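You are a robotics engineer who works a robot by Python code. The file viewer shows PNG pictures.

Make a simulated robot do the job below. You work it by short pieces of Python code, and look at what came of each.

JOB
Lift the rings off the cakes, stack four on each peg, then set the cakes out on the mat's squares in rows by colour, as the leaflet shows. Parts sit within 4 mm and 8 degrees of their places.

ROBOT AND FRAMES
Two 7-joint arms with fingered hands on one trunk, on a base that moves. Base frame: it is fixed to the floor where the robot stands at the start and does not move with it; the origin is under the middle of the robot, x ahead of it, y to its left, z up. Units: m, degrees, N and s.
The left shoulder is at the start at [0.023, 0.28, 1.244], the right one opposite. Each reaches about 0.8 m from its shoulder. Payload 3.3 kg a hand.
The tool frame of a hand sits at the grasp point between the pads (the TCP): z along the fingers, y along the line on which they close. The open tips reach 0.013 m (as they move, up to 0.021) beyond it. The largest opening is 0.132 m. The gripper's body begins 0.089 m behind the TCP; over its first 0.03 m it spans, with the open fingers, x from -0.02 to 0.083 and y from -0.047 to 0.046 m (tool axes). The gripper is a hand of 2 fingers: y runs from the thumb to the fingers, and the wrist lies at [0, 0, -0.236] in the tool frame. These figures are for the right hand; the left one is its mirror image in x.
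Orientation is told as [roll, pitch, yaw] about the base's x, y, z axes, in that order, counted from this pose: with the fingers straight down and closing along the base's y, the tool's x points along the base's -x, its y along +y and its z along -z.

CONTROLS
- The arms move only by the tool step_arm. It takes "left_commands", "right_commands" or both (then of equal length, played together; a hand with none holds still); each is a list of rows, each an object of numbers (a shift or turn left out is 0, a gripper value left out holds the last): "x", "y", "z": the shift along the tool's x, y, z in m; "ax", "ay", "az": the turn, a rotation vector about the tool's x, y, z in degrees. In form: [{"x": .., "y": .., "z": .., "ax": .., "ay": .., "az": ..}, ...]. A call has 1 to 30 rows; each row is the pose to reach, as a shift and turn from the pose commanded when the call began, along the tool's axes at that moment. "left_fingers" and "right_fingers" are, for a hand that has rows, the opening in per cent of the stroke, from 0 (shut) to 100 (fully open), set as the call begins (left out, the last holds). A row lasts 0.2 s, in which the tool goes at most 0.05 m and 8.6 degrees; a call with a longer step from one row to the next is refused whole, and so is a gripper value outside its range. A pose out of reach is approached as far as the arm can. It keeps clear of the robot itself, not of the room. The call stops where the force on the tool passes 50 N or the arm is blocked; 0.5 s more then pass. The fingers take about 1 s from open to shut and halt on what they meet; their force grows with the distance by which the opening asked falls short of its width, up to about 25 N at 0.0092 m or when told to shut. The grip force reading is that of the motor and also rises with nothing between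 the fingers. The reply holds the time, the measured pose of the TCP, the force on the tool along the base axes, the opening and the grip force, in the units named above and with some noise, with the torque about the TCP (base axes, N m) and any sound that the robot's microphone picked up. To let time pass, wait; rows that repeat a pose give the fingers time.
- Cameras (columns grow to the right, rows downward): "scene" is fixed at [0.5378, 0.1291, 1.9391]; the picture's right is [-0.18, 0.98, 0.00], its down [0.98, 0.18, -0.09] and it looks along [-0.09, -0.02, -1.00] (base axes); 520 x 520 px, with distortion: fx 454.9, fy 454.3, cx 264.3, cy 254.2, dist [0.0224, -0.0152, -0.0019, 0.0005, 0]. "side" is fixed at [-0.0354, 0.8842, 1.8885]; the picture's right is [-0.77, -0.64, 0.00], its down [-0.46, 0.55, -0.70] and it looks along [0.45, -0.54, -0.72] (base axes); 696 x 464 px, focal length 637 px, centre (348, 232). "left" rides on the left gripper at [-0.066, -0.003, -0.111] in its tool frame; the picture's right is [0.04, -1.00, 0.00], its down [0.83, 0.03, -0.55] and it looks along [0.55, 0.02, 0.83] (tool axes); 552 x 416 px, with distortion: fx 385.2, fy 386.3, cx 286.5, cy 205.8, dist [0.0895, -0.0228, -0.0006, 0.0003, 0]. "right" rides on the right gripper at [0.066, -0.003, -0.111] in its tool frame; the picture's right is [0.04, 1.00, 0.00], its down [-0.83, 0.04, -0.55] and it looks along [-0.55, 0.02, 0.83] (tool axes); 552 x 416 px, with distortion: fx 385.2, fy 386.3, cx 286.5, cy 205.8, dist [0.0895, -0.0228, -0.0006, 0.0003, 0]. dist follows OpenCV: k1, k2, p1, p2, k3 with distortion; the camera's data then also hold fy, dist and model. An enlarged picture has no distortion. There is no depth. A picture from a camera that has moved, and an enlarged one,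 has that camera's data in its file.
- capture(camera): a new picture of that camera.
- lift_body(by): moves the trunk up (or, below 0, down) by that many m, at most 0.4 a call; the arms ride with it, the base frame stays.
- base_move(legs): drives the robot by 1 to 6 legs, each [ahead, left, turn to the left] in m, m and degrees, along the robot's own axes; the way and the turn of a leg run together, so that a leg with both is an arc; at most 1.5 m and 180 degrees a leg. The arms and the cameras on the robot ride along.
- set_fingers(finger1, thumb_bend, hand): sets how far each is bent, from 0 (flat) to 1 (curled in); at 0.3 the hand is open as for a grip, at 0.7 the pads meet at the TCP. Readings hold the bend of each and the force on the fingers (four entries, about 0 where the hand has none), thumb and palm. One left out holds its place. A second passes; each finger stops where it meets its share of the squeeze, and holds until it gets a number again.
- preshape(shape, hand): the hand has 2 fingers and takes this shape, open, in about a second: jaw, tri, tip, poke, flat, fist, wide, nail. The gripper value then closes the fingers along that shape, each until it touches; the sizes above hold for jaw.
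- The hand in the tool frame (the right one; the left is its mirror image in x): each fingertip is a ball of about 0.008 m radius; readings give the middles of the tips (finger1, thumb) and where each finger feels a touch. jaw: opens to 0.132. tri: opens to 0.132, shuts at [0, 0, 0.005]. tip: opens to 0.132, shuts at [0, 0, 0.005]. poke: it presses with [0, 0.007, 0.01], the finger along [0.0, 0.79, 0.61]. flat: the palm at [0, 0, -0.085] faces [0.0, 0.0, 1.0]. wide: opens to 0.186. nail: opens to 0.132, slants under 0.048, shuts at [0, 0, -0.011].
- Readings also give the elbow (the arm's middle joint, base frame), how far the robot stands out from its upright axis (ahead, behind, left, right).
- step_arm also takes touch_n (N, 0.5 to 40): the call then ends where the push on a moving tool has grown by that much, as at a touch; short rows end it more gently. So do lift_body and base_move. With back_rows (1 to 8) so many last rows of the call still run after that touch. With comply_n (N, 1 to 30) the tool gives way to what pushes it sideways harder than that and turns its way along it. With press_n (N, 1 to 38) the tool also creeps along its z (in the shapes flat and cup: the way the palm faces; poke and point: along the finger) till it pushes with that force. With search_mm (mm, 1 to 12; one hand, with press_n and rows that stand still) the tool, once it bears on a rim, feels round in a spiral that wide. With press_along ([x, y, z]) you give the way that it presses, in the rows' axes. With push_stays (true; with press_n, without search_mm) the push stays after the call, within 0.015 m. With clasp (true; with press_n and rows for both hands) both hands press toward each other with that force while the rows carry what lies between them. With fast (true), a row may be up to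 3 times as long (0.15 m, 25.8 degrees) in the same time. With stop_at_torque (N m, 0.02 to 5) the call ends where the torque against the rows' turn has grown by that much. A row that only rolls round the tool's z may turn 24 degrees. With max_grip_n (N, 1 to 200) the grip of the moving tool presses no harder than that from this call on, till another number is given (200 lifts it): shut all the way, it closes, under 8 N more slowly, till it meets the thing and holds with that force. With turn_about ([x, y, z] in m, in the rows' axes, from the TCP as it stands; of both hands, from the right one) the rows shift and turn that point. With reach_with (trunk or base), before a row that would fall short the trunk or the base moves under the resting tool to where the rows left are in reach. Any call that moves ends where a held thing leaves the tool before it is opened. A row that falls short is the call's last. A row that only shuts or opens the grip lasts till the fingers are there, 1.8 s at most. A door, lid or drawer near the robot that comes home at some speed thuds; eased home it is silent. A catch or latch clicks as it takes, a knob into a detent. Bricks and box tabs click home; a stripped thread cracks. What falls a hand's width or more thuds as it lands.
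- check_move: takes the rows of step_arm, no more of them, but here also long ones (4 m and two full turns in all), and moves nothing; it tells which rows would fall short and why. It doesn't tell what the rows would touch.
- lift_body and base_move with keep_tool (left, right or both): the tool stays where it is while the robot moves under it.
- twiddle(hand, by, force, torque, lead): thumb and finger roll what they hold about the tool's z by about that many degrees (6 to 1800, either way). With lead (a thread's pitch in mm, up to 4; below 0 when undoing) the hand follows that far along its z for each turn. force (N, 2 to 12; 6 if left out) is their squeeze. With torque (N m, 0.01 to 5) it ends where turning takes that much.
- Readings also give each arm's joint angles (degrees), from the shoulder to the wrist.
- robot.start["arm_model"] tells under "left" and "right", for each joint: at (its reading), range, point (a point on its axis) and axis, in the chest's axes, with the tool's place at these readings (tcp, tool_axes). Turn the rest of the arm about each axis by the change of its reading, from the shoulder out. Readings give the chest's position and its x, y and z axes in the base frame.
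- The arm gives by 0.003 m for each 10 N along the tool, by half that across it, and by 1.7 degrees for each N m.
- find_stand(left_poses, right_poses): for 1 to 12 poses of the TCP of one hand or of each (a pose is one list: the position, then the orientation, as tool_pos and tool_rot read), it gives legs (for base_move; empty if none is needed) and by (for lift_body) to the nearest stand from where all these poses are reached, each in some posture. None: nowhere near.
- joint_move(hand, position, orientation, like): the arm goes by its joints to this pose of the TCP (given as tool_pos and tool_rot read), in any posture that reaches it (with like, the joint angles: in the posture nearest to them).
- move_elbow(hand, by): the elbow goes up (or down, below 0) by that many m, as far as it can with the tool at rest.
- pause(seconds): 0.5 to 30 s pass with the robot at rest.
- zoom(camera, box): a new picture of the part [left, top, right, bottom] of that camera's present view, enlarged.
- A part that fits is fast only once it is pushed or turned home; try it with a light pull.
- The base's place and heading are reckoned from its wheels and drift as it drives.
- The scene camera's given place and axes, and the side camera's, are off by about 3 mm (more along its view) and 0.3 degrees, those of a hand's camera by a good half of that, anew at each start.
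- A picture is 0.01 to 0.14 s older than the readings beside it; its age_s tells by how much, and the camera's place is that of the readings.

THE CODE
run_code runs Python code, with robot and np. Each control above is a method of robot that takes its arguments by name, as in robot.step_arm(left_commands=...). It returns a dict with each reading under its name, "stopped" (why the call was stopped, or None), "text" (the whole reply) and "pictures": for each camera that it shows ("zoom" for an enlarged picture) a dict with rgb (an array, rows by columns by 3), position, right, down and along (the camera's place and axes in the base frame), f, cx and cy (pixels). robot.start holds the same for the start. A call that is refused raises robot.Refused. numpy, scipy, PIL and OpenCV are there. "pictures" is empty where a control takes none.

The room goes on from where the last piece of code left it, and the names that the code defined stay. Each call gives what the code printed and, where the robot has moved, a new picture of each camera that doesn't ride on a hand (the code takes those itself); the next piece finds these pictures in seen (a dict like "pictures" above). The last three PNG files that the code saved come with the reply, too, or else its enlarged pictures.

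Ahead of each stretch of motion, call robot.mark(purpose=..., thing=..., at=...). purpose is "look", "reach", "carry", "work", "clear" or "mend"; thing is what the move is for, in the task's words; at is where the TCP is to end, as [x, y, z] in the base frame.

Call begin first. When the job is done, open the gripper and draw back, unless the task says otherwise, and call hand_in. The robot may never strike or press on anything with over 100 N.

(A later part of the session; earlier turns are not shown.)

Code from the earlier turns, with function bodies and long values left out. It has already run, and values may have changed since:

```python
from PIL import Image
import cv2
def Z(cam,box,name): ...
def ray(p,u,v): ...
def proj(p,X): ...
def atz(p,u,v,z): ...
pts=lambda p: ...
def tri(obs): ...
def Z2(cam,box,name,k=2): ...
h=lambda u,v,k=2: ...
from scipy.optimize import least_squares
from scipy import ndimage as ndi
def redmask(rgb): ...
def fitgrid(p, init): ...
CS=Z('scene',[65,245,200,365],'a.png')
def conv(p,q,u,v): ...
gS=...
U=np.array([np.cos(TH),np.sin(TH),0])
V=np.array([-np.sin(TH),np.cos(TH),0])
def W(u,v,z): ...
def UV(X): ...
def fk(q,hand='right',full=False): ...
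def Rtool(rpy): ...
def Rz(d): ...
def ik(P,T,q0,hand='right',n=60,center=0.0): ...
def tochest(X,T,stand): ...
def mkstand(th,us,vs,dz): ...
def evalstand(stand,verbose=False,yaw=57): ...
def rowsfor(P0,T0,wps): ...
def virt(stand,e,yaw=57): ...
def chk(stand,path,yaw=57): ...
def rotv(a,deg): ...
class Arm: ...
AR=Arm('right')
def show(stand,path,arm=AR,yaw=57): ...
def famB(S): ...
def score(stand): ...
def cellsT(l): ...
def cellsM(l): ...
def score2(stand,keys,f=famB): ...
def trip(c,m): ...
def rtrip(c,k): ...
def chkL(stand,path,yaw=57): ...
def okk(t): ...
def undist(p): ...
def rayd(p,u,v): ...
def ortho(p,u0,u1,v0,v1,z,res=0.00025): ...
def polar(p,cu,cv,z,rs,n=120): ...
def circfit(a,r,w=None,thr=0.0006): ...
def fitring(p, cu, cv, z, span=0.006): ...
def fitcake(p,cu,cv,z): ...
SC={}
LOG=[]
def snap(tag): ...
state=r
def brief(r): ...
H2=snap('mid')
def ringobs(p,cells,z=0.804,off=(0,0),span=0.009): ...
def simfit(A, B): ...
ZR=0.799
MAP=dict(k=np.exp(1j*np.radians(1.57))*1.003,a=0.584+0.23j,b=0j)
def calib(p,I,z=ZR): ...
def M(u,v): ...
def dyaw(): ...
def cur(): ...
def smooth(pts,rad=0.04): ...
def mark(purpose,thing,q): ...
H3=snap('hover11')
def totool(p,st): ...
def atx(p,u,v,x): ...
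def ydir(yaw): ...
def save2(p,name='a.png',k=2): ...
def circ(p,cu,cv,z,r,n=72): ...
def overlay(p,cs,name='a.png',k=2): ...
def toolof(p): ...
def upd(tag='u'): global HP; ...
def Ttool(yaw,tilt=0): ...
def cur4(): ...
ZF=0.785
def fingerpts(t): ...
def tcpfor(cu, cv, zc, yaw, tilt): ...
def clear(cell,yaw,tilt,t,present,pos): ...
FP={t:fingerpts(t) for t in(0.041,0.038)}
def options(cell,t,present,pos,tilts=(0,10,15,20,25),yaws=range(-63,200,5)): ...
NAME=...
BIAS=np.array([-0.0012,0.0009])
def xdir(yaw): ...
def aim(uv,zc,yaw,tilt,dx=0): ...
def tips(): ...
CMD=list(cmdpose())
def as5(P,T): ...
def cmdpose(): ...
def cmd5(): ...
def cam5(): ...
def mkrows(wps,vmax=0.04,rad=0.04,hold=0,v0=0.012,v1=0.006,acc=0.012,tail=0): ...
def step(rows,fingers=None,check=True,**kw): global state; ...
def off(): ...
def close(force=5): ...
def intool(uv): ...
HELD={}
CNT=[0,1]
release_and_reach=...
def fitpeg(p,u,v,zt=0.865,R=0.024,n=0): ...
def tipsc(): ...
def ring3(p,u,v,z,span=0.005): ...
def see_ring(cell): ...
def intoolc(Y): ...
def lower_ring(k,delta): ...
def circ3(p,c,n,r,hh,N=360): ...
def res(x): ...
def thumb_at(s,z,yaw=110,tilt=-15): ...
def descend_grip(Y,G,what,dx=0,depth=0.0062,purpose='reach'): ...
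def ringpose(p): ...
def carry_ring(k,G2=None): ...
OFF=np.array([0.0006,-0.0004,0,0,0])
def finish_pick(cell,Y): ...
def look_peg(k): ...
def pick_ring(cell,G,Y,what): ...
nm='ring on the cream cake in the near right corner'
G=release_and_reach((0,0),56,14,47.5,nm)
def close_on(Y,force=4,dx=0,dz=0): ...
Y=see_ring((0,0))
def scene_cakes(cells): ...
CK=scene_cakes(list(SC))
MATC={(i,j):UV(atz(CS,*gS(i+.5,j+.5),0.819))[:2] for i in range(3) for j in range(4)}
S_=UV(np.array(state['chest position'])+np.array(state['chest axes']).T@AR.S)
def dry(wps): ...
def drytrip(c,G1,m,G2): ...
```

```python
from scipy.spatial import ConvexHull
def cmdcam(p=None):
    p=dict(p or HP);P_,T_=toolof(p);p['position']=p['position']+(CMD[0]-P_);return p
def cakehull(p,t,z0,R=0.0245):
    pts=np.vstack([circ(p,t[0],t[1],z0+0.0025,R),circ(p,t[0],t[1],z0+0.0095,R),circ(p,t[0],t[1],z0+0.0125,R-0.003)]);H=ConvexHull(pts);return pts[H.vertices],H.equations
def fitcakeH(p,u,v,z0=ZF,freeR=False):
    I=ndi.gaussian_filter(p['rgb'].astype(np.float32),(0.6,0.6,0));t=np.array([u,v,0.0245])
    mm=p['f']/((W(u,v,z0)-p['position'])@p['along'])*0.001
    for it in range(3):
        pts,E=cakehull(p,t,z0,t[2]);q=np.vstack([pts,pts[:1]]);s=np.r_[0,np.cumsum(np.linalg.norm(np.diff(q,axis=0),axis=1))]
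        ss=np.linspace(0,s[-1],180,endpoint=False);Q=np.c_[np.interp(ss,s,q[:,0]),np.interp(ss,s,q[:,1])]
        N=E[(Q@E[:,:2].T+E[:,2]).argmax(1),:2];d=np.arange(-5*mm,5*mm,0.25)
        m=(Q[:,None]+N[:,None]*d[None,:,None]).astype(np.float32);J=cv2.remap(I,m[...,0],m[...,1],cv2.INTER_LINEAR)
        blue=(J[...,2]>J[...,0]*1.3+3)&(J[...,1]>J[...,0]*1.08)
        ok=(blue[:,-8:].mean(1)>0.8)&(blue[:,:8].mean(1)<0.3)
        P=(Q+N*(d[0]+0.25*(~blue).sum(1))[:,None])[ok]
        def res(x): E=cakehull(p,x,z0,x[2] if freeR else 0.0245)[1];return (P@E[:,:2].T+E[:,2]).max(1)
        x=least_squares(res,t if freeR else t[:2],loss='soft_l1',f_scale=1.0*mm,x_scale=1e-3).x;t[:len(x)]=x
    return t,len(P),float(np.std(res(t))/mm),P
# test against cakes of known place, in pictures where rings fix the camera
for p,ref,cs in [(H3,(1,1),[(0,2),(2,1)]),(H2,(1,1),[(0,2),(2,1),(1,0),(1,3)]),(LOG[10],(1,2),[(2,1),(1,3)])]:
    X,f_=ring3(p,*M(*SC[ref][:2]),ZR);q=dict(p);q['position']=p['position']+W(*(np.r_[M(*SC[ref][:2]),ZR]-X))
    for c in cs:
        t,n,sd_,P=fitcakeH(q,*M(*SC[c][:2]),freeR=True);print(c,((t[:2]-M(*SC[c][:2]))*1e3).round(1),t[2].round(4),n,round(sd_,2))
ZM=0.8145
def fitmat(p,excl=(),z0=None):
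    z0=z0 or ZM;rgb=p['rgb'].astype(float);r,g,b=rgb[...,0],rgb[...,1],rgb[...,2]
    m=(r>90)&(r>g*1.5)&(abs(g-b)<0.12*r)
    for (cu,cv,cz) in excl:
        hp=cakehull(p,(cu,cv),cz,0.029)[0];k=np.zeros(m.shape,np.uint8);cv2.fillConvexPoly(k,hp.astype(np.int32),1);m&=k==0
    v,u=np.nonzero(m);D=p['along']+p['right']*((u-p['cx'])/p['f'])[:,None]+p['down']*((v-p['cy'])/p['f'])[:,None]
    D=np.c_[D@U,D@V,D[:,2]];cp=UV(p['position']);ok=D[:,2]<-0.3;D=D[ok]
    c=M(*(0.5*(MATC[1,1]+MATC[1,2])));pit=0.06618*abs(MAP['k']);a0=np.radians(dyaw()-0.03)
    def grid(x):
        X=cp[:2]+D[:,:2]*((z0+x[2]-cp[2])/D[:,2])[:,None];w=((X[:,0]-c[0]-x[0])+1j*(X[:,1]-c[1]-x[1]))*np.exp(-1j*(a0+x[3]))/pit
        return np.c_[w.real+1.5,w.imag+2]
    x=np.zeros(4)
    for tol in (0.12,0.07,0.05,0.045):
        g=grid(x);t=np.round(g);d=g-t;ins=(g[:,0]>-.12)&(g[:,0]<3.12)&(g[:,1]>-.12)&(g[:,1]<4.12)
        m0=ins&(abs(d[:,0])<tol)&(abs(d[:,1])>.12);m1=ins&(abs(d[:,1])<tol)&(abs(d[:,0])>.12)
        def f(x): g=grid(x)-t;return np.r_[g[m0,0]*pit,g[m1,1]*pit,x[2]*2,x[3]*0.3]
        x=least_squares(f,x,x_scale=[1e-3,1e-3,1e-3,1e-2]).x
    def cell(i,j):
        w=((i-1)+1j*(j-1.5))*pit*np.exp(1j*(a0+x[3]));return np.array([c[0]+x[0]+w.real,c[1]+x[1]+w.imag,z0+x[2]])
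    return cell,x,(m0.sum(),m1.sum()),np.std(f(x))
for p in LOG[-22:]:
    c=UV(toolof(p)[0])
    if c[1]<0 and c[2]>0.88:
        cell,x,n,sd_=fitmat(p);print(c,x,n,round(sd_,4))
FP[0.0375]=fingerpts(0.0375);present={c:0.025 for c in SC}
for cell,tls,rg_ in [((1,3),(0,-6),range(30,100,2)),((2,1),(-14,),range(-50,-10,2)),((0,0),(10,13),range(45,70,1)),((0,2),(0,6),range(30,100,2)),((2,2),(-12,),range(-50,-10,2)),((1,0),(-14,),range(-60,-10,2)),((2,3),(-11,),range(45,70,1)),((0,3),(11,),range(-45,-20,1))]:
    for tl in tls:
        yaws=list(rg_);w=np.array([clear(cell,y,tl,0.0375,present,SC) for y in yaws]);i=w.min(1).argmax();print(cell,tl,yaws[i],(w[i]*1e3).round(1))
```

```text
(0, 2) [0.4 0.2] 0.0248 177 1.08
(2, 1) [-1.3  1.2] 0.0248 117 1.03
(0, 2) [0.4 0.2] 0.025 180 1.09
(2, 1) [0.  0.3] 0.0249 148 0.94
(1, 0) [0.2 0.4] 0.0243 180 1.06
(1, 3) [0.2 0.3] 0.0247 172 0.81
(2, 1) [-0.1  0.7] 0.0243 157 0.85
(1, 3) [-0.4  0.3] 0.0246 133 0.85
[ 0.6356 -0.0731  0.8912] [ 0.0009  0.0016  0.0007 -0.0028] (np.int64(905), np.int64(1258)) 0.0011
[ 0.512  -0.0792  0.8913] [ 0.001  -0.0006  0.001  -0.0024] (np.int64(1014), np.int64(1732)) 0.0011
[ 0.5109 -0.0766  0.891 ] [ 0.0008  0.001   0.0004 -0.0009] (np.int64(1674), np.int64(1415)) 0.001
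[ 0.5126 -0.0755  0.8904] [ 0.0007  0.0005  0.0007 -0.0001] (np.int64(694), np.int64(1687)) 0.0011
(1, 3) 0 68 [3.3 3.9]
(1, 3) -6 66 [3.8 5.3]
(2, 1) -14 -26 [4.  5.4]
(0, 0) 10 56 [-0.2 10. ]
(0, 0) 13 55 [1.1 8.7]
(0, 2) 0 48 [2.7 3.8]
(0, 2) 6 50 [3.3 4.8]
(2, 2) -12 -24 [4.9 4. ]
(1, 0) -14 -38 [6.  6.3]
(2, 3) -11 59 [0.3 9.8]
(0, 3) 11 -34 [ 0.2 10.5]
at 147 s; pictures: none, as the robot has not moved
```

```python
ZM=0.815;BIAS[:]=[0.0004,0.0007]
def see_cake(uv,z0=ZF,name='a.png'):
    p=cmdcam();t,n,sd_,P=fitcakeH(p,*uv,z0)
    print('cake',t[:2],'off',((t[:2]-uv)*1e3).round(1),'in tool',(intoolc(t)*1e3).round(1),n,round(sd_,2))
    overlay(p,[(t[0],t[1],z0+0.0025,0.0245),(t[0],t[1],z0+0.0095,0.0245)],name);return t[:2],n>60 and sd_<1.6
def cname(c): return '%s cake in the tray'%NAME[c]
def descend_cake(c,G,Y,opening=None):
    g=aim(Y,0.7922,*G);k=cmd5();mark('reach',cname(c),g)
    return step(mkrows([np.r_[g[:2],k[2]-0.012,g[3:]],g],vmax=0.005,v0=0.005,v1=0.002,rad=0.008,acc=0.002),fingers=opening,touch_n=2.5)
for c in CK: SC[c][:2]=CK[c][:2]+[0.0005,0.0004]
G=release_and_reach((1,2),57,0,47.5,cname((1,2)),hover=0.828)
Y,good=see_cake(M(*SC[1,2][:2]),name='b.png')
if good:
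    descend_cake((1,2),G,Y,44);Y,good=see_cake(Y)
```

```text
t 148.2 stop: - | cmd [ 0.5139 -0.0767  0.8551 57.579  13.9743] cam-cmd [-0.8  0.7 -0.8 -0.2  0. ] read-cmd [ 0.6 -0.  -0.2] F [0.5, -0.2, -0.4] gap 0.0623 ff 0.0 0.0 tipsy 0.0389 -0.0388 q [ 34 134 -60 118 -69  26   7]
t 151.6 stop: - | cmd [ 0.5634  0.2861  0.8332 58.57    0.    ] cam-cmd [ 0.   0.3 -1.4 -0.2  0.3] read-cmd [ 0.3 -0.1  0.1] F [-0.4, -0.1, 0.2] gap 0.062 ff 0.0 0.0 tipsy 0.0389 -0.0409 q [-34 135  20 108 -54  25  59]
cake [0.5625 0.2869] off [0.5 0.2] in tool [0.1 1.2] 154 1.29
t 153.7 stop: - | cmd [ 0.5633  0.2867  0.7974 58.57    0.    ] cam-cmd [-0.6  0.2 -1.2 -0.2  0.3] read-cmd [0.5 0.5 0.3] F [-0.6, 0.1, 1.1] gap 0.0577 ff 0.7 0.0 tipsy 0.0367 -0.037 q [-40 135  20 108 -50  20  59]
cake [0.5623 0.2874] off [-0.2  0.5] in tool [0.2 1.2] 161 1.11
at 154 s; pictures: scene, side, b.png, a.png
```

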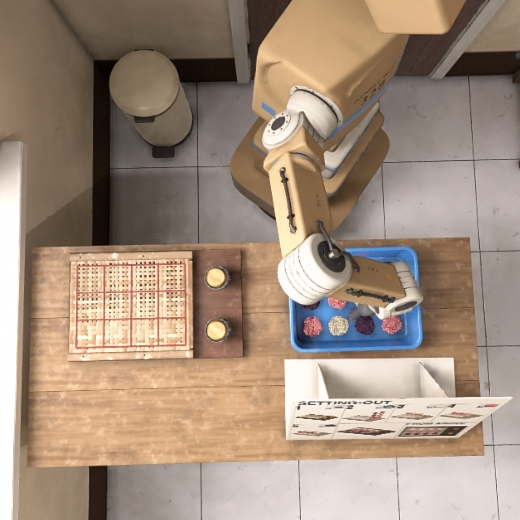

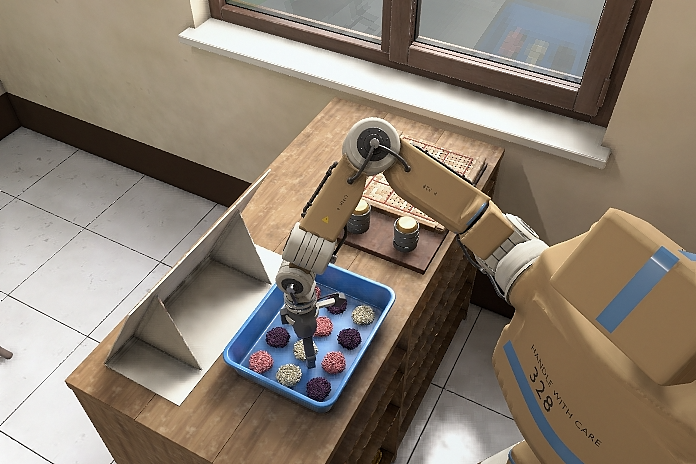

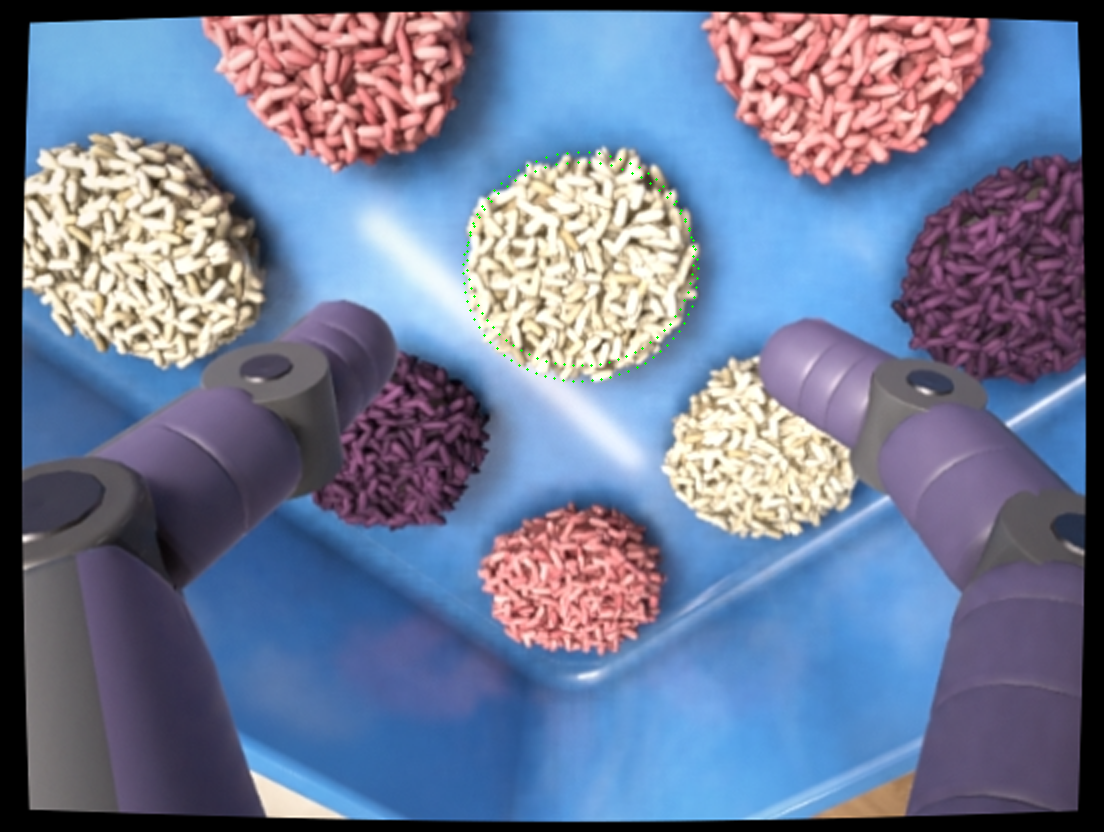

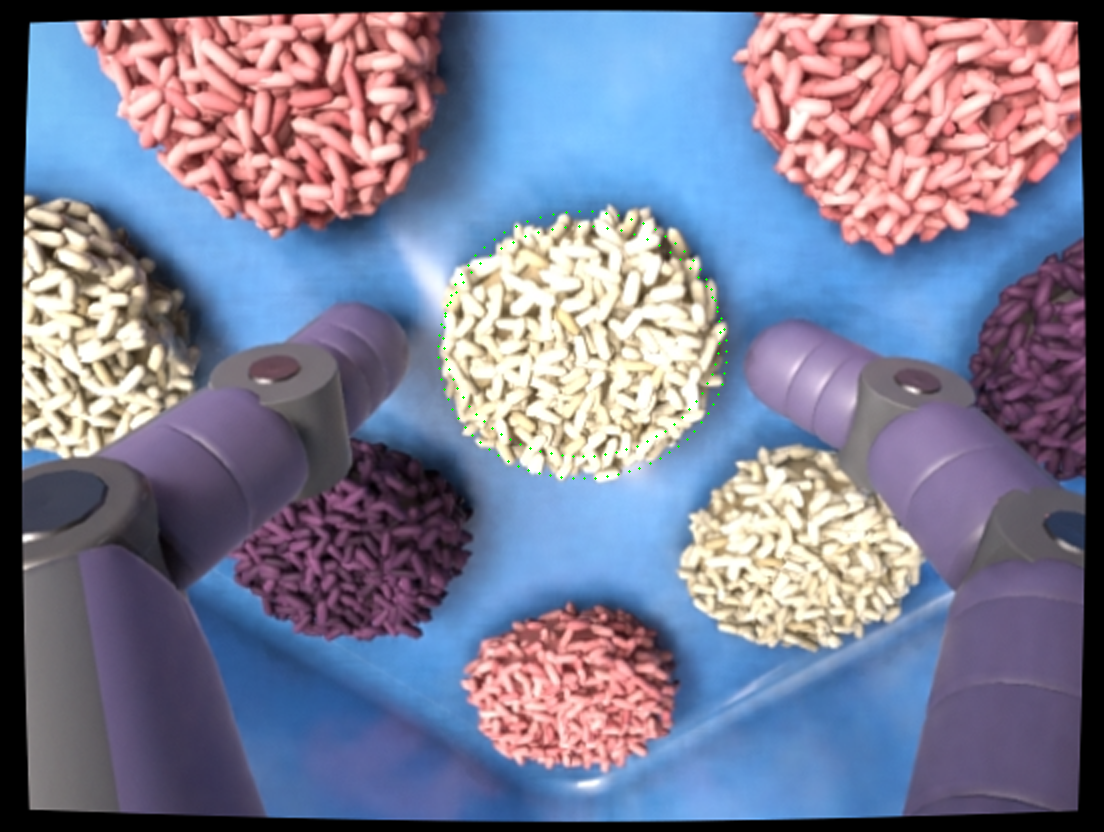

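```python
def slip(p0,p1):
    # shift of the held cake's middle between two hand pictures, in mm
    g=lambda p:cv2.cvtColor(p['rgb'],cv2.COLOR_RGB2GRAY).astype(np.float32)
    o=[]
    for (x,y) in [(290,150),(290,200),(260,175),(322,175)]:
        tpl=g(p0)[y-16:y+16,x-16:x+16];R=cv2.matchTemplate(g(p1)[y-46:y+46,x-46:x+46],tpl,cv2.TM_CCOEFF_NORMED)
        j,i=np.unravel_index(R.argmax(),R.shape);o.append((i-30,j-30,round(float(R.max()),2)))
    return [(int(a),int(b),c) for a,b,c in o]
close_on(Y,force=3.5);print(state.get('right_touch'),state['right_gripper_force'])
Y,good=see_cake(Y,name='b.png');GP=HP;HELD['xy']=intoolc(Y);HELD['z']=ZF-tipsc()[2]
c=cmd5();mark('carry','cream cake to the mat',aim(M(*MATC[0,1]),0.823,*G))
step(mkrows([c+[0,0,0.008,0,0]],vmax=0.004,v0=0.002,v1=0.003,acc=0.002));print(slip(GP,HP),state.get('right_touch'));save2(HP)
```

```text
t 155.0 stop: - | cmd [ 0.5631  0.2872  0.7974 58.57    0.    ] cam-cmd [-0.7  0.8 -0.8 -0.2  0.2] read-cmd [-0.7  1.1 -1. ] F [0.3, 0.6, 0.9] gap 0.0456 ff 4.4 2.8 tipsy 0.0303 -0.0308 q [-40 135  21 108 -50  20  60]
[[-0.0004, 0.027, 0.0078], [0.0008, -0.0243, 0.0034]] 3.7
cake [0.5618 0.2875] off [-0.4  0.1] in tool [0.7 1.1] 149 1.03
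t 155.9 stop: - | cmd [ 0.5631  0.2872  0.8054 58.57    0.    ] cam-cmd [-1.4  0.3 -1.  -0.3  0.3] read-cmd [ 0.2  1.  -0.8] F [0.3, -0.4, 0.6] gap 0.0456 ff 3.0 2.8 tipsy 0.0303 -0.0308 q [-38 135  20 108 -51  21  60]
[(0, 0, 0.99), (0, 0, 0.97), (0, 0, 0.98), (0, 0, 0.98)] [[-0.0007, 0.0247, 0.005], [0.0006, -0.0242, 0.004]]
at 156 s; pictures: scene, side, b.png, a.png
```

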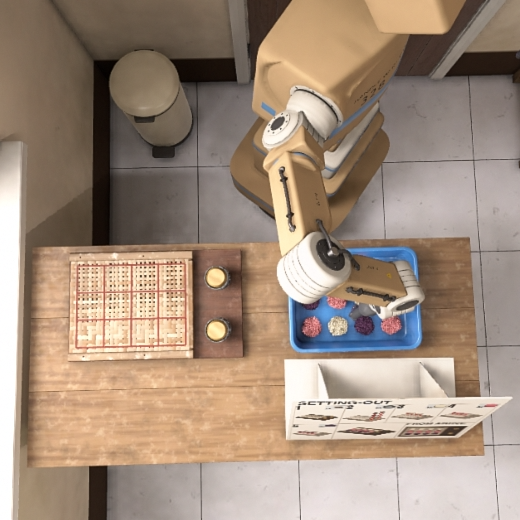

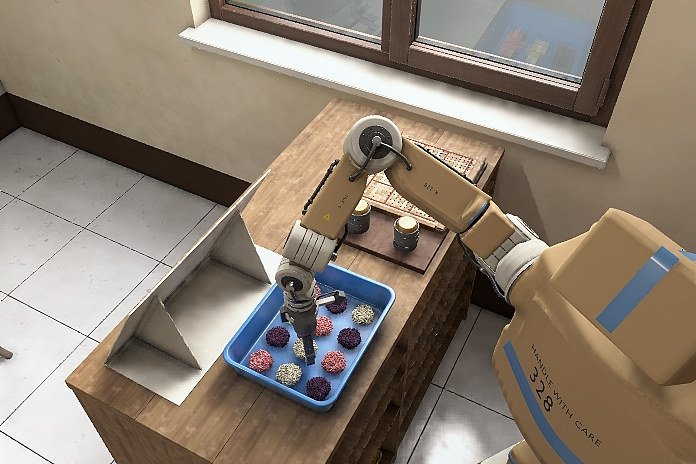

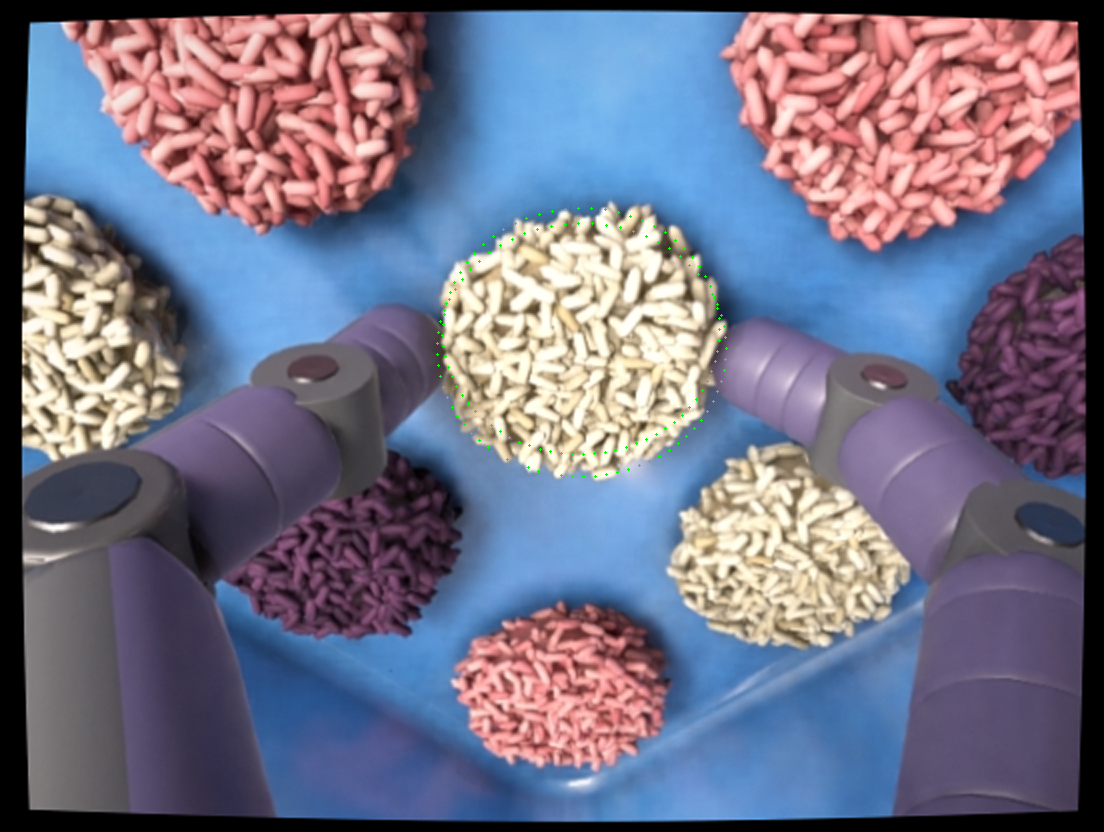

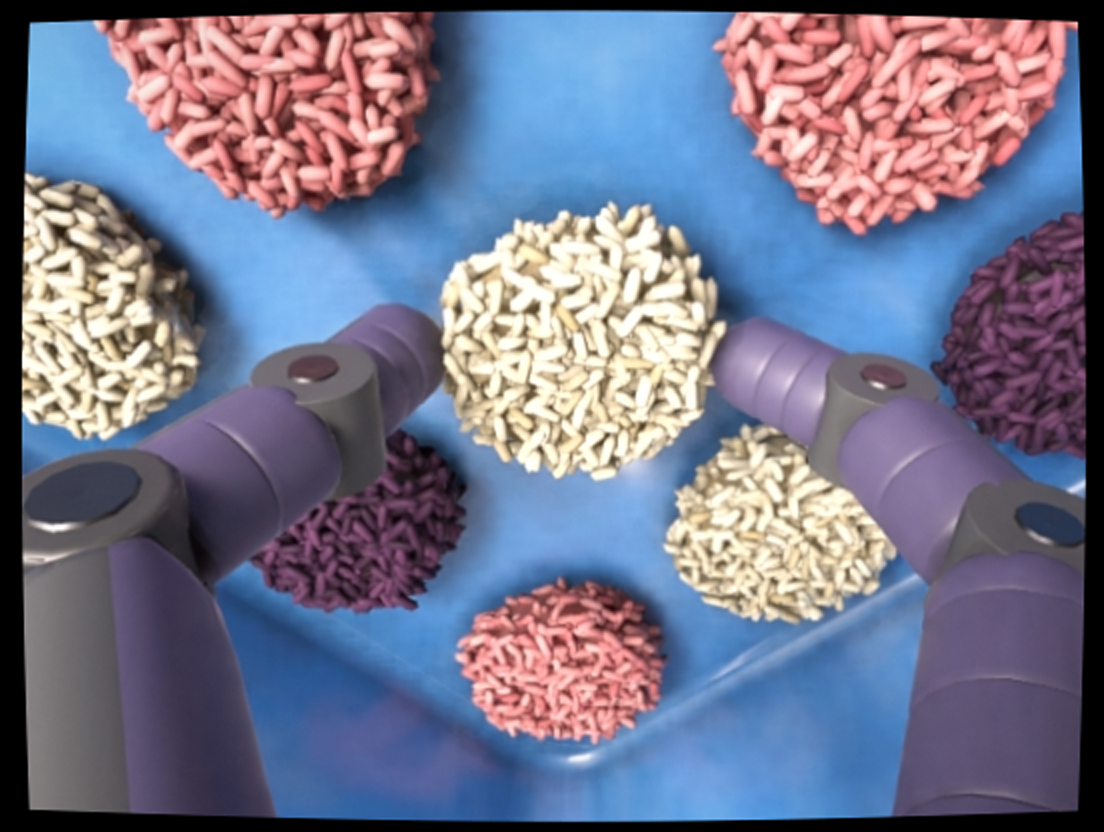

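```python
PLACED={}
def aimheld(uv,ztips,yaw,tilt):
    c=np.array(uv[:2])-HELD['xy'][0]*xdir(yaw)-HELD['xy'][1]*ydir(yaw)
    return np.r_[tcpfor(c[0],c[1],ztips,yaw,tilt),yaw,tilt]
MOFF=np.array([0.0015,0.0003])
def look_mat(m,name='a.png'):
    p=cmdcam();tp=tipsc();y=cmd5()[3];ck=tp[:2]+HELD['xy'][0]*xdir(y)+HELD['xy'][1]*ydir(y)
    ex=[(ck[0],ck[1],tp[2]+HELD['z'])]+[(*M(*MATC[k]),ZM) for k in PLACED]
    cell,x,n,sd_=fitmat(p,ex);T=cell(*m);sl=slip(GP,HP)
    print('mat fit',x,n,round(sd_,4),'square',T,'delta mm',((T[:2]-ck)*1e3).round(1),'slip',sl)
    im=cv2.resize(p['rgb'],None,fx=2,fy=2,interpolation=cv2.INTER_CUBIC)
    for i in range(4):
        for j in range(5):
            X=W(*cell(i-.5,j-.5))
            if (X-p['position'])@p['along']>0.03:
                q=proj(p,X)
                if abs(q).max()<2000:cv2.circle(im,(int(q[0]*2+.5),int(q[1]*2+.5)),4,(0,255,0),-1)
    Image.fromarray(im).save(name)
    good=min(n)>150 and sd_<0.0014 and np.linalg.norm(T[:2]-ck)<0.007 and max(max(abs(s[0]),abs(s[1])) for s in sl)<=4
    return T,ck,good
def carry_cake(cn,m,yaw2):
    c=cmd5();yaw2=yaw2+dyaw();b=M(*MATC[m])+MOFF
    mid=lambda v,f:aim(M(0.565,v),0.892,c[3]*(1-f)+yaw2*f,c[4])
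    g=aimheld(b,ZM+0.011-HELD['z'],yaw2,c[4]);top=g.copy();top[2]=0.897 if m[1]==3 else 0.885
    w=[np.r_[c[:2],0.897,c[3:]],mid(-0.06,0.65),top,g]
    mark('carry','%s cake to its square on the mat'%cn,g)
    r=step(mkrows(w,v0=0.004,acc=0.007,vmax=0.04,rad=[0.035,0.10,0.025 if m[1]==3 else 0.035]))
    if r['stopped']: return None,None,False
    return look_mat(m)
T,ck,good=carry_cake('cream',(0,1),57)
```

```text
t 161.6 stop: - | cmd [ 0.5166 -0.3233  0.8384 58.57    0.    ] cam-cmd [-0.6  0.6 -2.2 -0.2  0.2] read-cmd [-0.3 -1.4 -1.2] F [-0.3, -0.7, -0.4] gap 0.0453 ff 2.5 2.6 tipsy 0.0306 -0.0301 q [  53  133 -109   63  -53   46  -50]
mat fit [0.0007 0.002  0.0011 0.0001] (np.int64(6106), np.int64(4203)) 0.0012 square [ 0.5145 -0.3214  0.8161] delta mm [-0.9  1.7] slip [(0, 2, 0.92), (-1, 1, 0.88), (-1, 1, 0.9), (-1, 2, 0.92)]
at 162 s; pictures: scene, side, a.png
```

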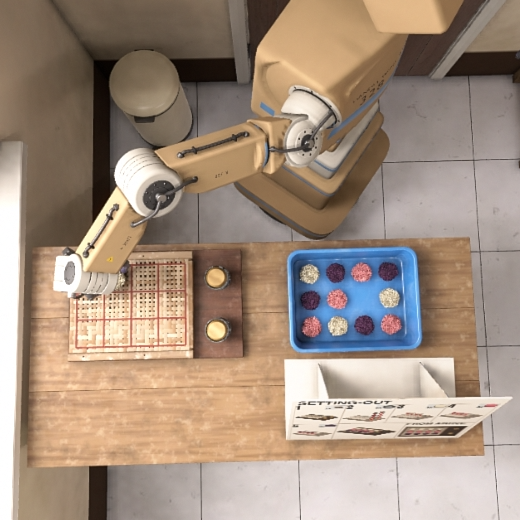

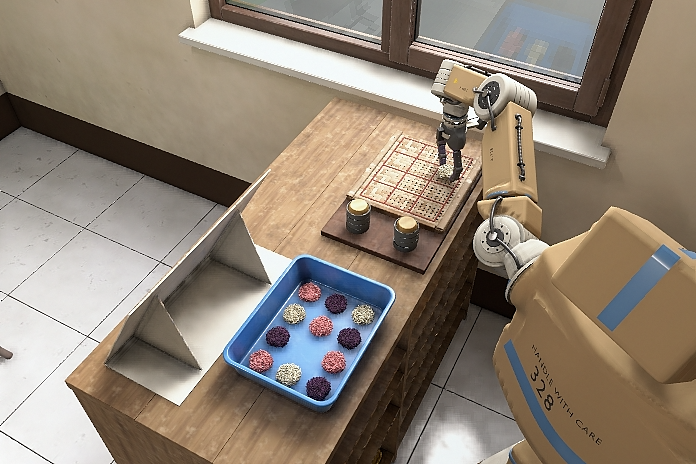

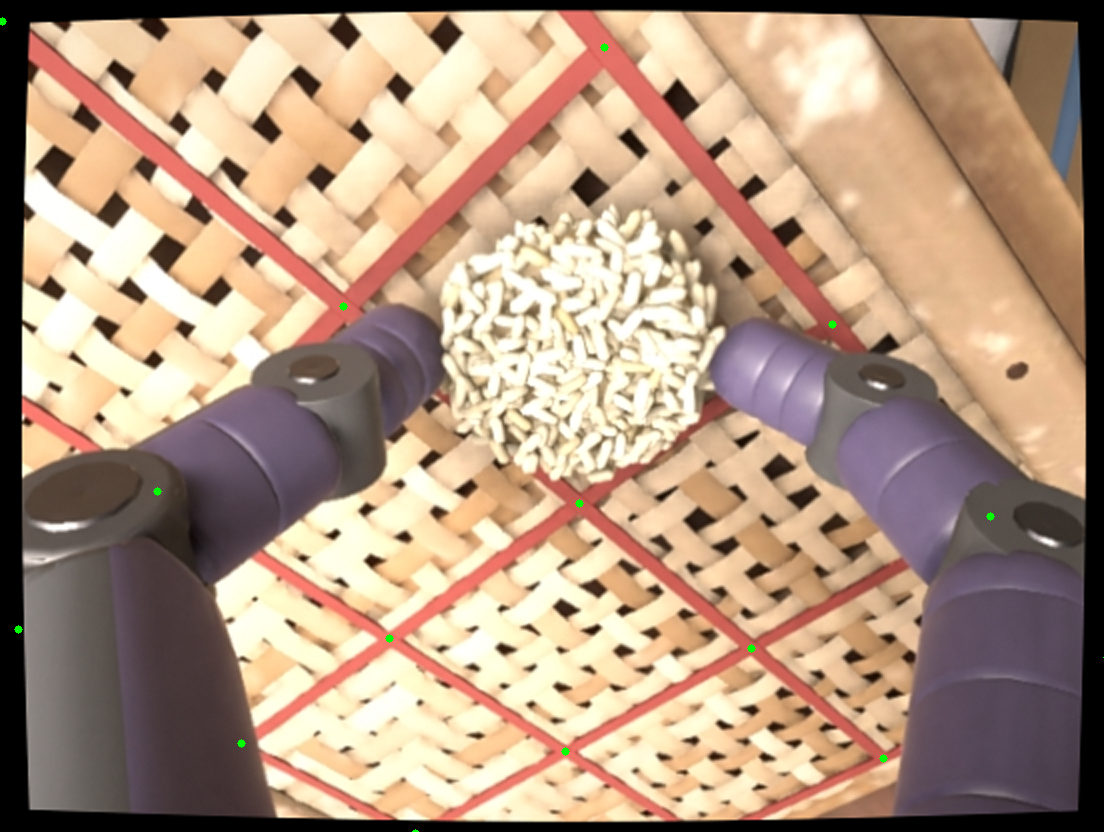

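```python
def heldpos():
    tp=tipsc();y=cmd5()[3];sl=np.array(slip(GP,HP));px=sl[:,:2].mean(0)*0.000345
    xy=HELD['xy']+[-px[1]/np.cos(np.radians(28-cmd5()[4])),px[0]]
    return tp[:2]+xy[0]*xdir(y)+xy[1]*ydir(y)
def lower_cake(cn,m,T):
    c=cmd5();t=c[:2]+T[:2]-heldpos();ze=c[2]-(tipsc()[2]+HELD['z']-T[2])
    mark('carry','%s cake onto its square'%cn,(*t,ze))
    r=step(mkrows([np.r_[t,c[2]-0.004,c[3:]],np.r_[t,ze-0.004,c[3:]]],vmax=0.003,v0=0.003,v1=0.002,rad=0.003,acc=0.001),touch_n=2)
    dz=cmd5()[2]-ze;T,ck,good=look_mat(m,'b.png');e=T[:2]-heldpos();print('seat mm',round(dz*1e3,1),'error mm',(e*1e3).round(1))
    return r['stopped'] is not None and abs(dz)<0.0035 and good,e
ok,e=lower_cake('cream',(0,1),T)
```

```text
t 163.3 stop: stopped in row 6 (right hand): the force on the tool changed by as muc | cmd [ 0.5154 -0.3218  0.8296 58.5607  0.    ] cam-cmd [-1.4  0.9 -0.5 -0.1  0.2] read-cmd [ 0.3 -0.9 -0.9] F [-0.2, 0.5, -0.2] gap 0.0454 ff 2.8 2.8 tipsy 0.0306 -0.0301 q [  54  133 -110   64  -52   44  -49]
mat fit [ 0.0006  0.0021  0.0008 -0.0004] (np.int64(6161), np.int64(4332)) 0.0012 square [ 0.5144 -0.3212  0.8158] delta mm [0.2 0.3] slip [(0, 2, 0.88), (-2, 1, 0.84), (-1, 1, 0.92), (-1, 2, 0.92)]
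seat mm 1.1 error mm [-0.4  0.1]
at 163 s; pictures: scene, side, b.png
```

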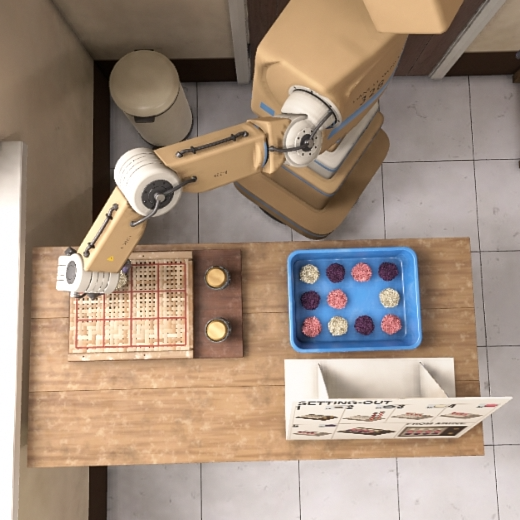

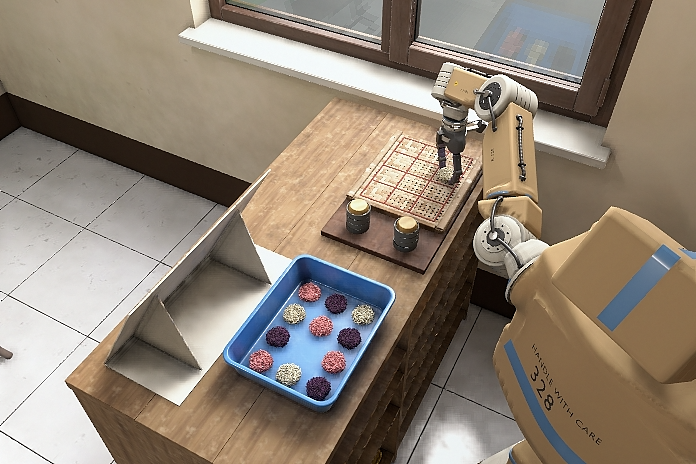

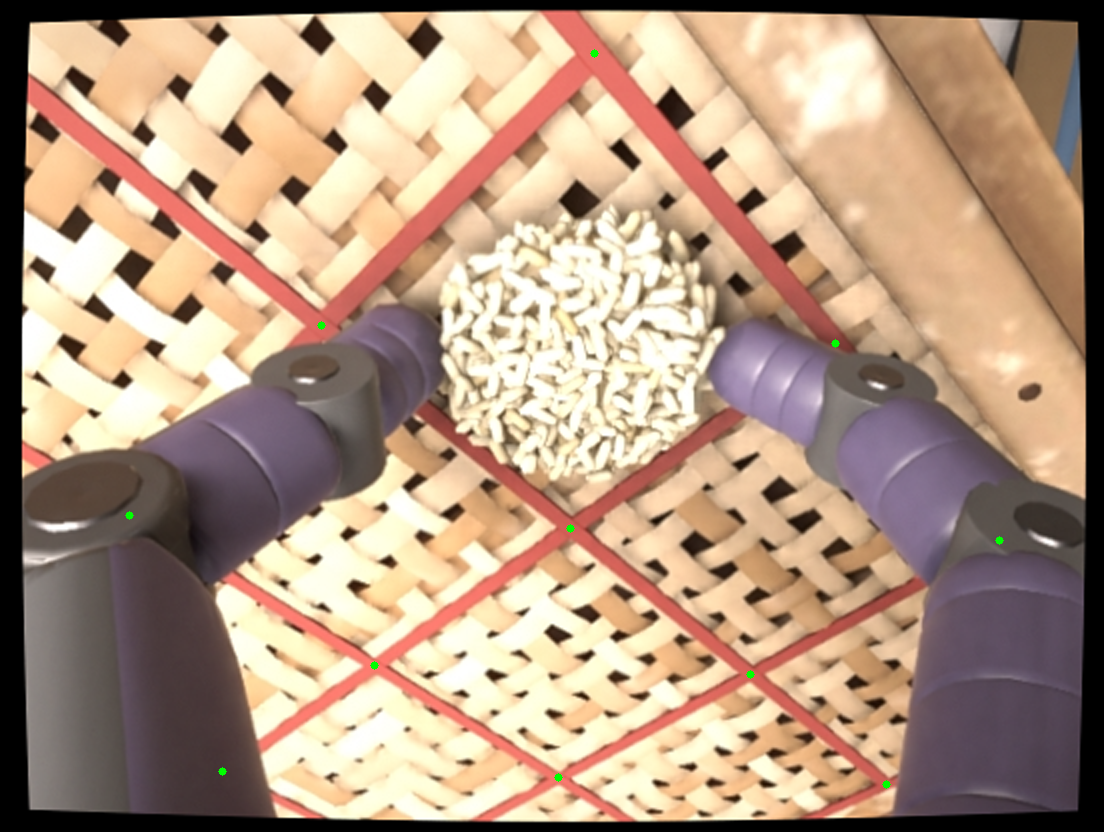

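```python
def release_and_reach_cake(m,cn,cell,yaw,tilt,opening=44,hover=0.83):
    yaw=yaw+dyaw();c=cmd5();g=aim(M(*SC[cell][:2]),hover,yaw,tilt)+OFF
    mark('clear','%s cake on the mat'%cn,(c[0],c[1],0.89))
    step([dict(x=0.,y=0.,z=0.)],fingers=opening,check=False);PLACED[m]=cn
    mark('reach',cname(cell),g)
    f=0.4;mid=aim(M(0.565,-0.06),0.888,c[3]*(1-f)+yaw*f,c[4]*(1-f)+tilt*f)
    step(mkrows([np.r_[c[:2],0.893 if m[1]==3 else 0.885,c[3:]],mid,np.r_[g[:2],0.887,g[3:]],g],v0=0.006,acc=0.010,vmax=0.045,rad=[0.022 if m[1]==3 else 0.03,0.10,0.022]))
    return yaw,tilt
def matcheck(name='c.png'):
    p=robot.zoom(camera='scene',box=[65,245,200,365])['pictures']['zoom']
    a=ndi.gaussian_filter(p['rgb'].astype(np.float32),(0.7,0.7,0));b=ndi.gaussian_filter(CS['rgb'].astype(np.float32),(0.7,0.7,0))
    cs=[];out={}
    for m in PLACED:
        u,v=proj(undist(seen['scene']),W(*MATC[m],0.82));q=robot.zoom(camera='scene',box=[int(u-43),int(v-43),int(u+44),int(v+44)])['pictures']['zoom']
        o=ortho(q,MATC[m][0]-0.04,MATC[m][0]+0.04,MATC[m][1]-0.04,MATC[m][1]+0.04,0.826,0.00025).copy()
        cv2.circle(o,(160,160),100,(0,255,0),1);cv2.drawMarker(o,(160,160),(0,255,0),markerSize=10);out[m]=o
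    im=np.zeros((960,1280,3),np.uint8)
    for (i,j),o in out.items(): im[i*320:i*320+320,j*320:j*320+320]=o[:320,:320]
    Image.fromarray(im[:320*(max(k[0] for k in out)+1)]).save(name);return out
G=release_and_reach_cake((0,1),'cream',(1,3),66,-6)
Y,good=see_cake(M(*SC[1,3][:2]));matcheck();
```

```text
t 164.3 stop: - | cmd [ 0.5154 -0.3218  0.8296 58.5607  0.    ] cam-cmd [-1.3  0.9 -0.3 -0.1  0.2] read-cmd [ 0.3 -0.9 -0.7] F [0.1, -0.1, -0.3] gap 0.0573 ff 0.1 0.0 tipsy 0.0365 -0.0371 q [  54  133 -110   64  -52   44  -49]
t 169.5 stop: - | cmd [ 0.5598  0.3517  0.8352 67.57   -6.    ] cam-cmd [ 0.2 -0.5 -2.3 -0.2  0.2] read-cmd [0.9 1.5 0. ] F [0.4, -0.5, 0.6] gap 0.0577 ff 0.0 0.0 tipsy 0.0365 -0.0371 q [-42 138  33 104 -55  20  55]
cake [0.5606 0.351 ] off [ 1.9 -1.6] in tool [ 0.6 -1. ] 168 1.05
at 170 s; pictures: scene, side, a.png, c.png
```

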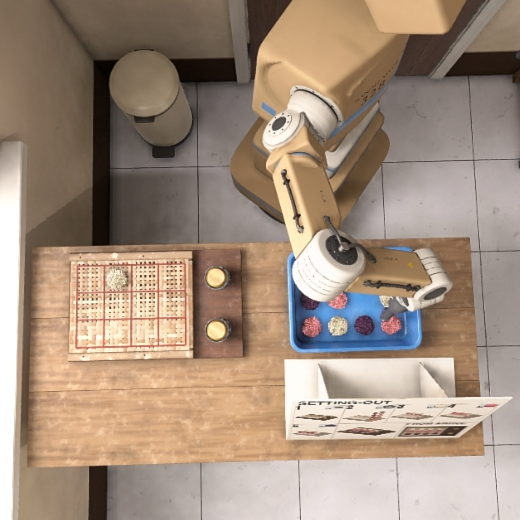

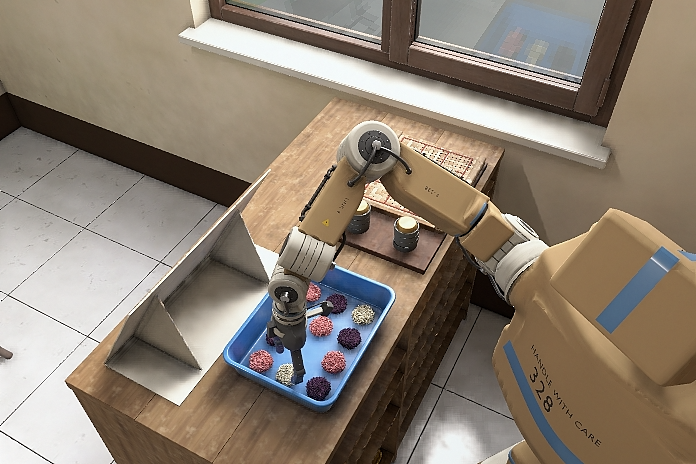

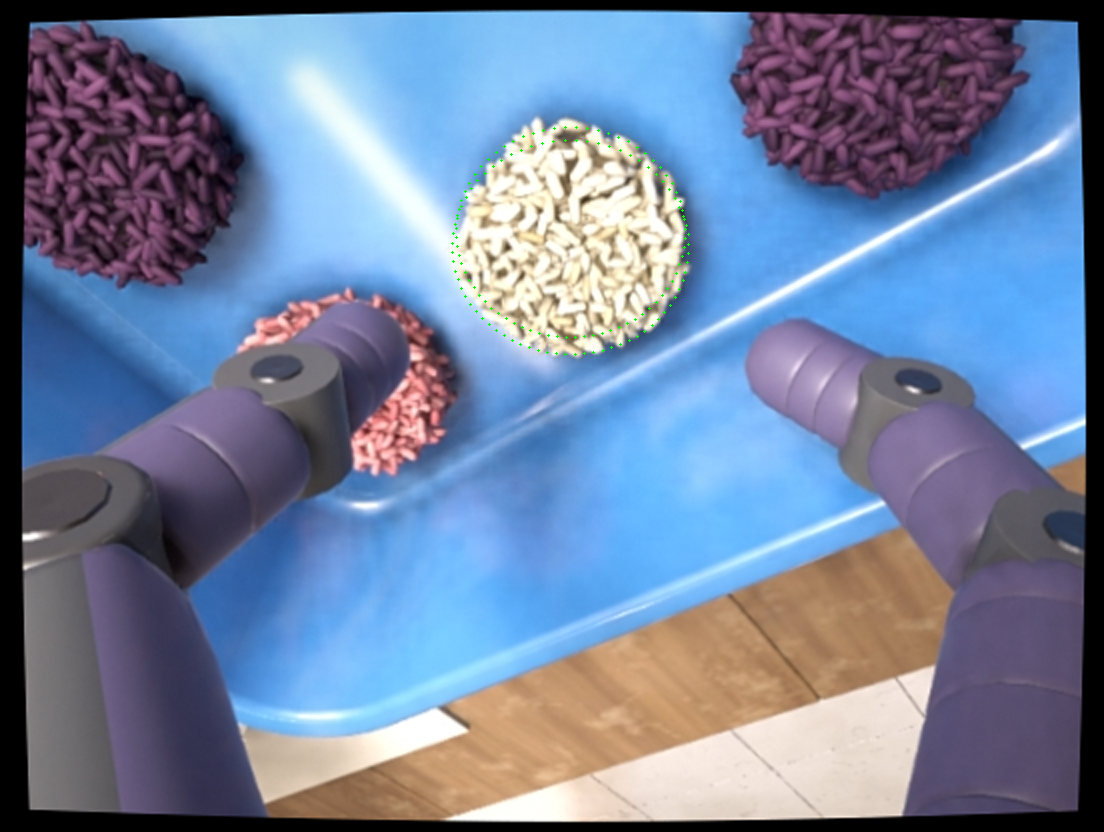

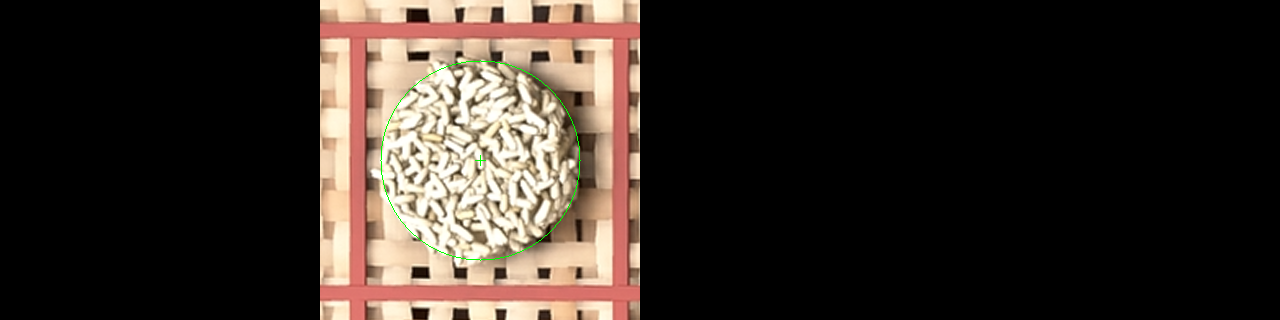

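```python
def pick_cake(cell,G,Y):
    global GP
    descend_cake(cell,G,Y);Y,good=see_cake(Y);e=intoolc(Y)-BIAS
    if not good or abs(e).max()>0.0025 or tipsc()[2]>0.7942: print('CHECK',e,tipsc());return False
    close_on(Y,force=3.5);print(state.get('right_touch'))
    Y,good=see_cake(Y,name='c.png');GP=HP;HELD['xy']=intoolc(Y);HELD['z']=ZF-tipsc()[2]
    ff=state['right_finger forces']
    if not(good and 0.042<state['right_finger_gap']<0.050 and min(ff[0],ff[4])>1.5 and abs(HELD['xy'][0]-BIAS[0])<0.002): print('GRIP');return False
    return True
def do_cake(cell,G,Y,m,yaw2):
    if not pick_cake(cell,G,Y): return False
    T,ck,good=carry_cake(NAME[cell],m,yaw2)
    if not good: print('HOVER CHECK');return False
    ok,e=lower_cake(NAME[cell],m,T)
    return ok and np.linalg.norm(e)<0.002
ok=good and do_cake((1,3),G,Y,(0,2),57);print(ok)
```

```text
t 172.1 stop: stopped in row 9 (right hand): the force on the tool changed by as muc | cmd [ 0.5607  0.3511  0.7978 67.5719 -5.9852] cam-cmd [-1.  -1.2 -0.4 -0.1  0.2] read-cmd [-0.3 -2.   0.1] F [0.1, 0.1, 2.0] gap 0.0578 ff 1.4 0.0 tipsy 0.0365 -0.0371 q [-47 137  32 104 -51  15  55]
cake [0.5603 0.3527] off [-0.2  1.7] in tool [-0.6  1.2] 163 0.82
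t 173.1 stop: - | cmd [ 0.5608  0.3522  0.7978 67.5719 -5.9852] cam-cmd [ 1.1 -0.  -0.5 -0.2  0.2] read-cmd [-0.3  0.9 -0.1] F [-0.9, -0.3, 0.5] gap 0.0454 ff 2.9 1.8 tipsy 0.031 -0.0298 q [-47 138  32 104 -51  15  55]
[[0.0017, 0.0271, 0.0076], [-0.0016, -0.0235, 0.0042]]
cake [0.5592 0.3528] off [-1.1  0.1] in tool [1.  1.7] 150 0.84
t 178.4 stop: - | cmd [ 0.5151 -0.2575  0.8388 58.57   -5.9852] cam-cmd [ 0.2 -0.2 -1.8  0.1  0.2] read-cmd [ 1.7 -0.7 -0.4] F [0.8, -0.7, 0.4] gap 0.0447 ff 2.5 2.5 tipsy 0.0299 -0.0308 q [ 62 143 -96  82 -62  33 -46]
mat fit [-0.      0.0018  0.0004 -0.0009] (np.int64(4664), np.int64(3883)) 0.0012 square [ 0.512  -0.2552  0.8154] delta mm [-1.6  1.5] slip [(-3, 2, 0.95), (-2, 2, 0.89), (-2, 3, 0.9), (-2, 1, 0.93)]
t 180.0 stop: stopped in row 6 (right hand): the force on the tool changed by as muc | cmd [ 0.5124 -0.2559  0.8303 58.577  -5.9861] cam-cmd [ 0.4 -1.  -1.8  0.2  0.2] read-cmd [ 1.  -0.8  0.3] F [0.1, 0.6, 0.2] gap 0.0449 ff 3.0 2.7 tipsy 0.0299 -0.0308 q [ 63 144 -97  83 -61  32 -45]
mat fit [0.0001 0.0027 0.0013 0.0005] (np.int64(4545), np.int64(3938)) 0.0012 square [ 0.5121 -0.2544  0.8163] delta mm [1.2 0.7] slip [(-4, 2, 0.94), (-2, 2, 0.89), (-3, 3, 0.91), (-3, 1, 0.91)]
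seat mm 2.1 error mm [-0.1  0.9]
True
at 180 s; pictures: scene, side, c.png, a.png, b.png
```

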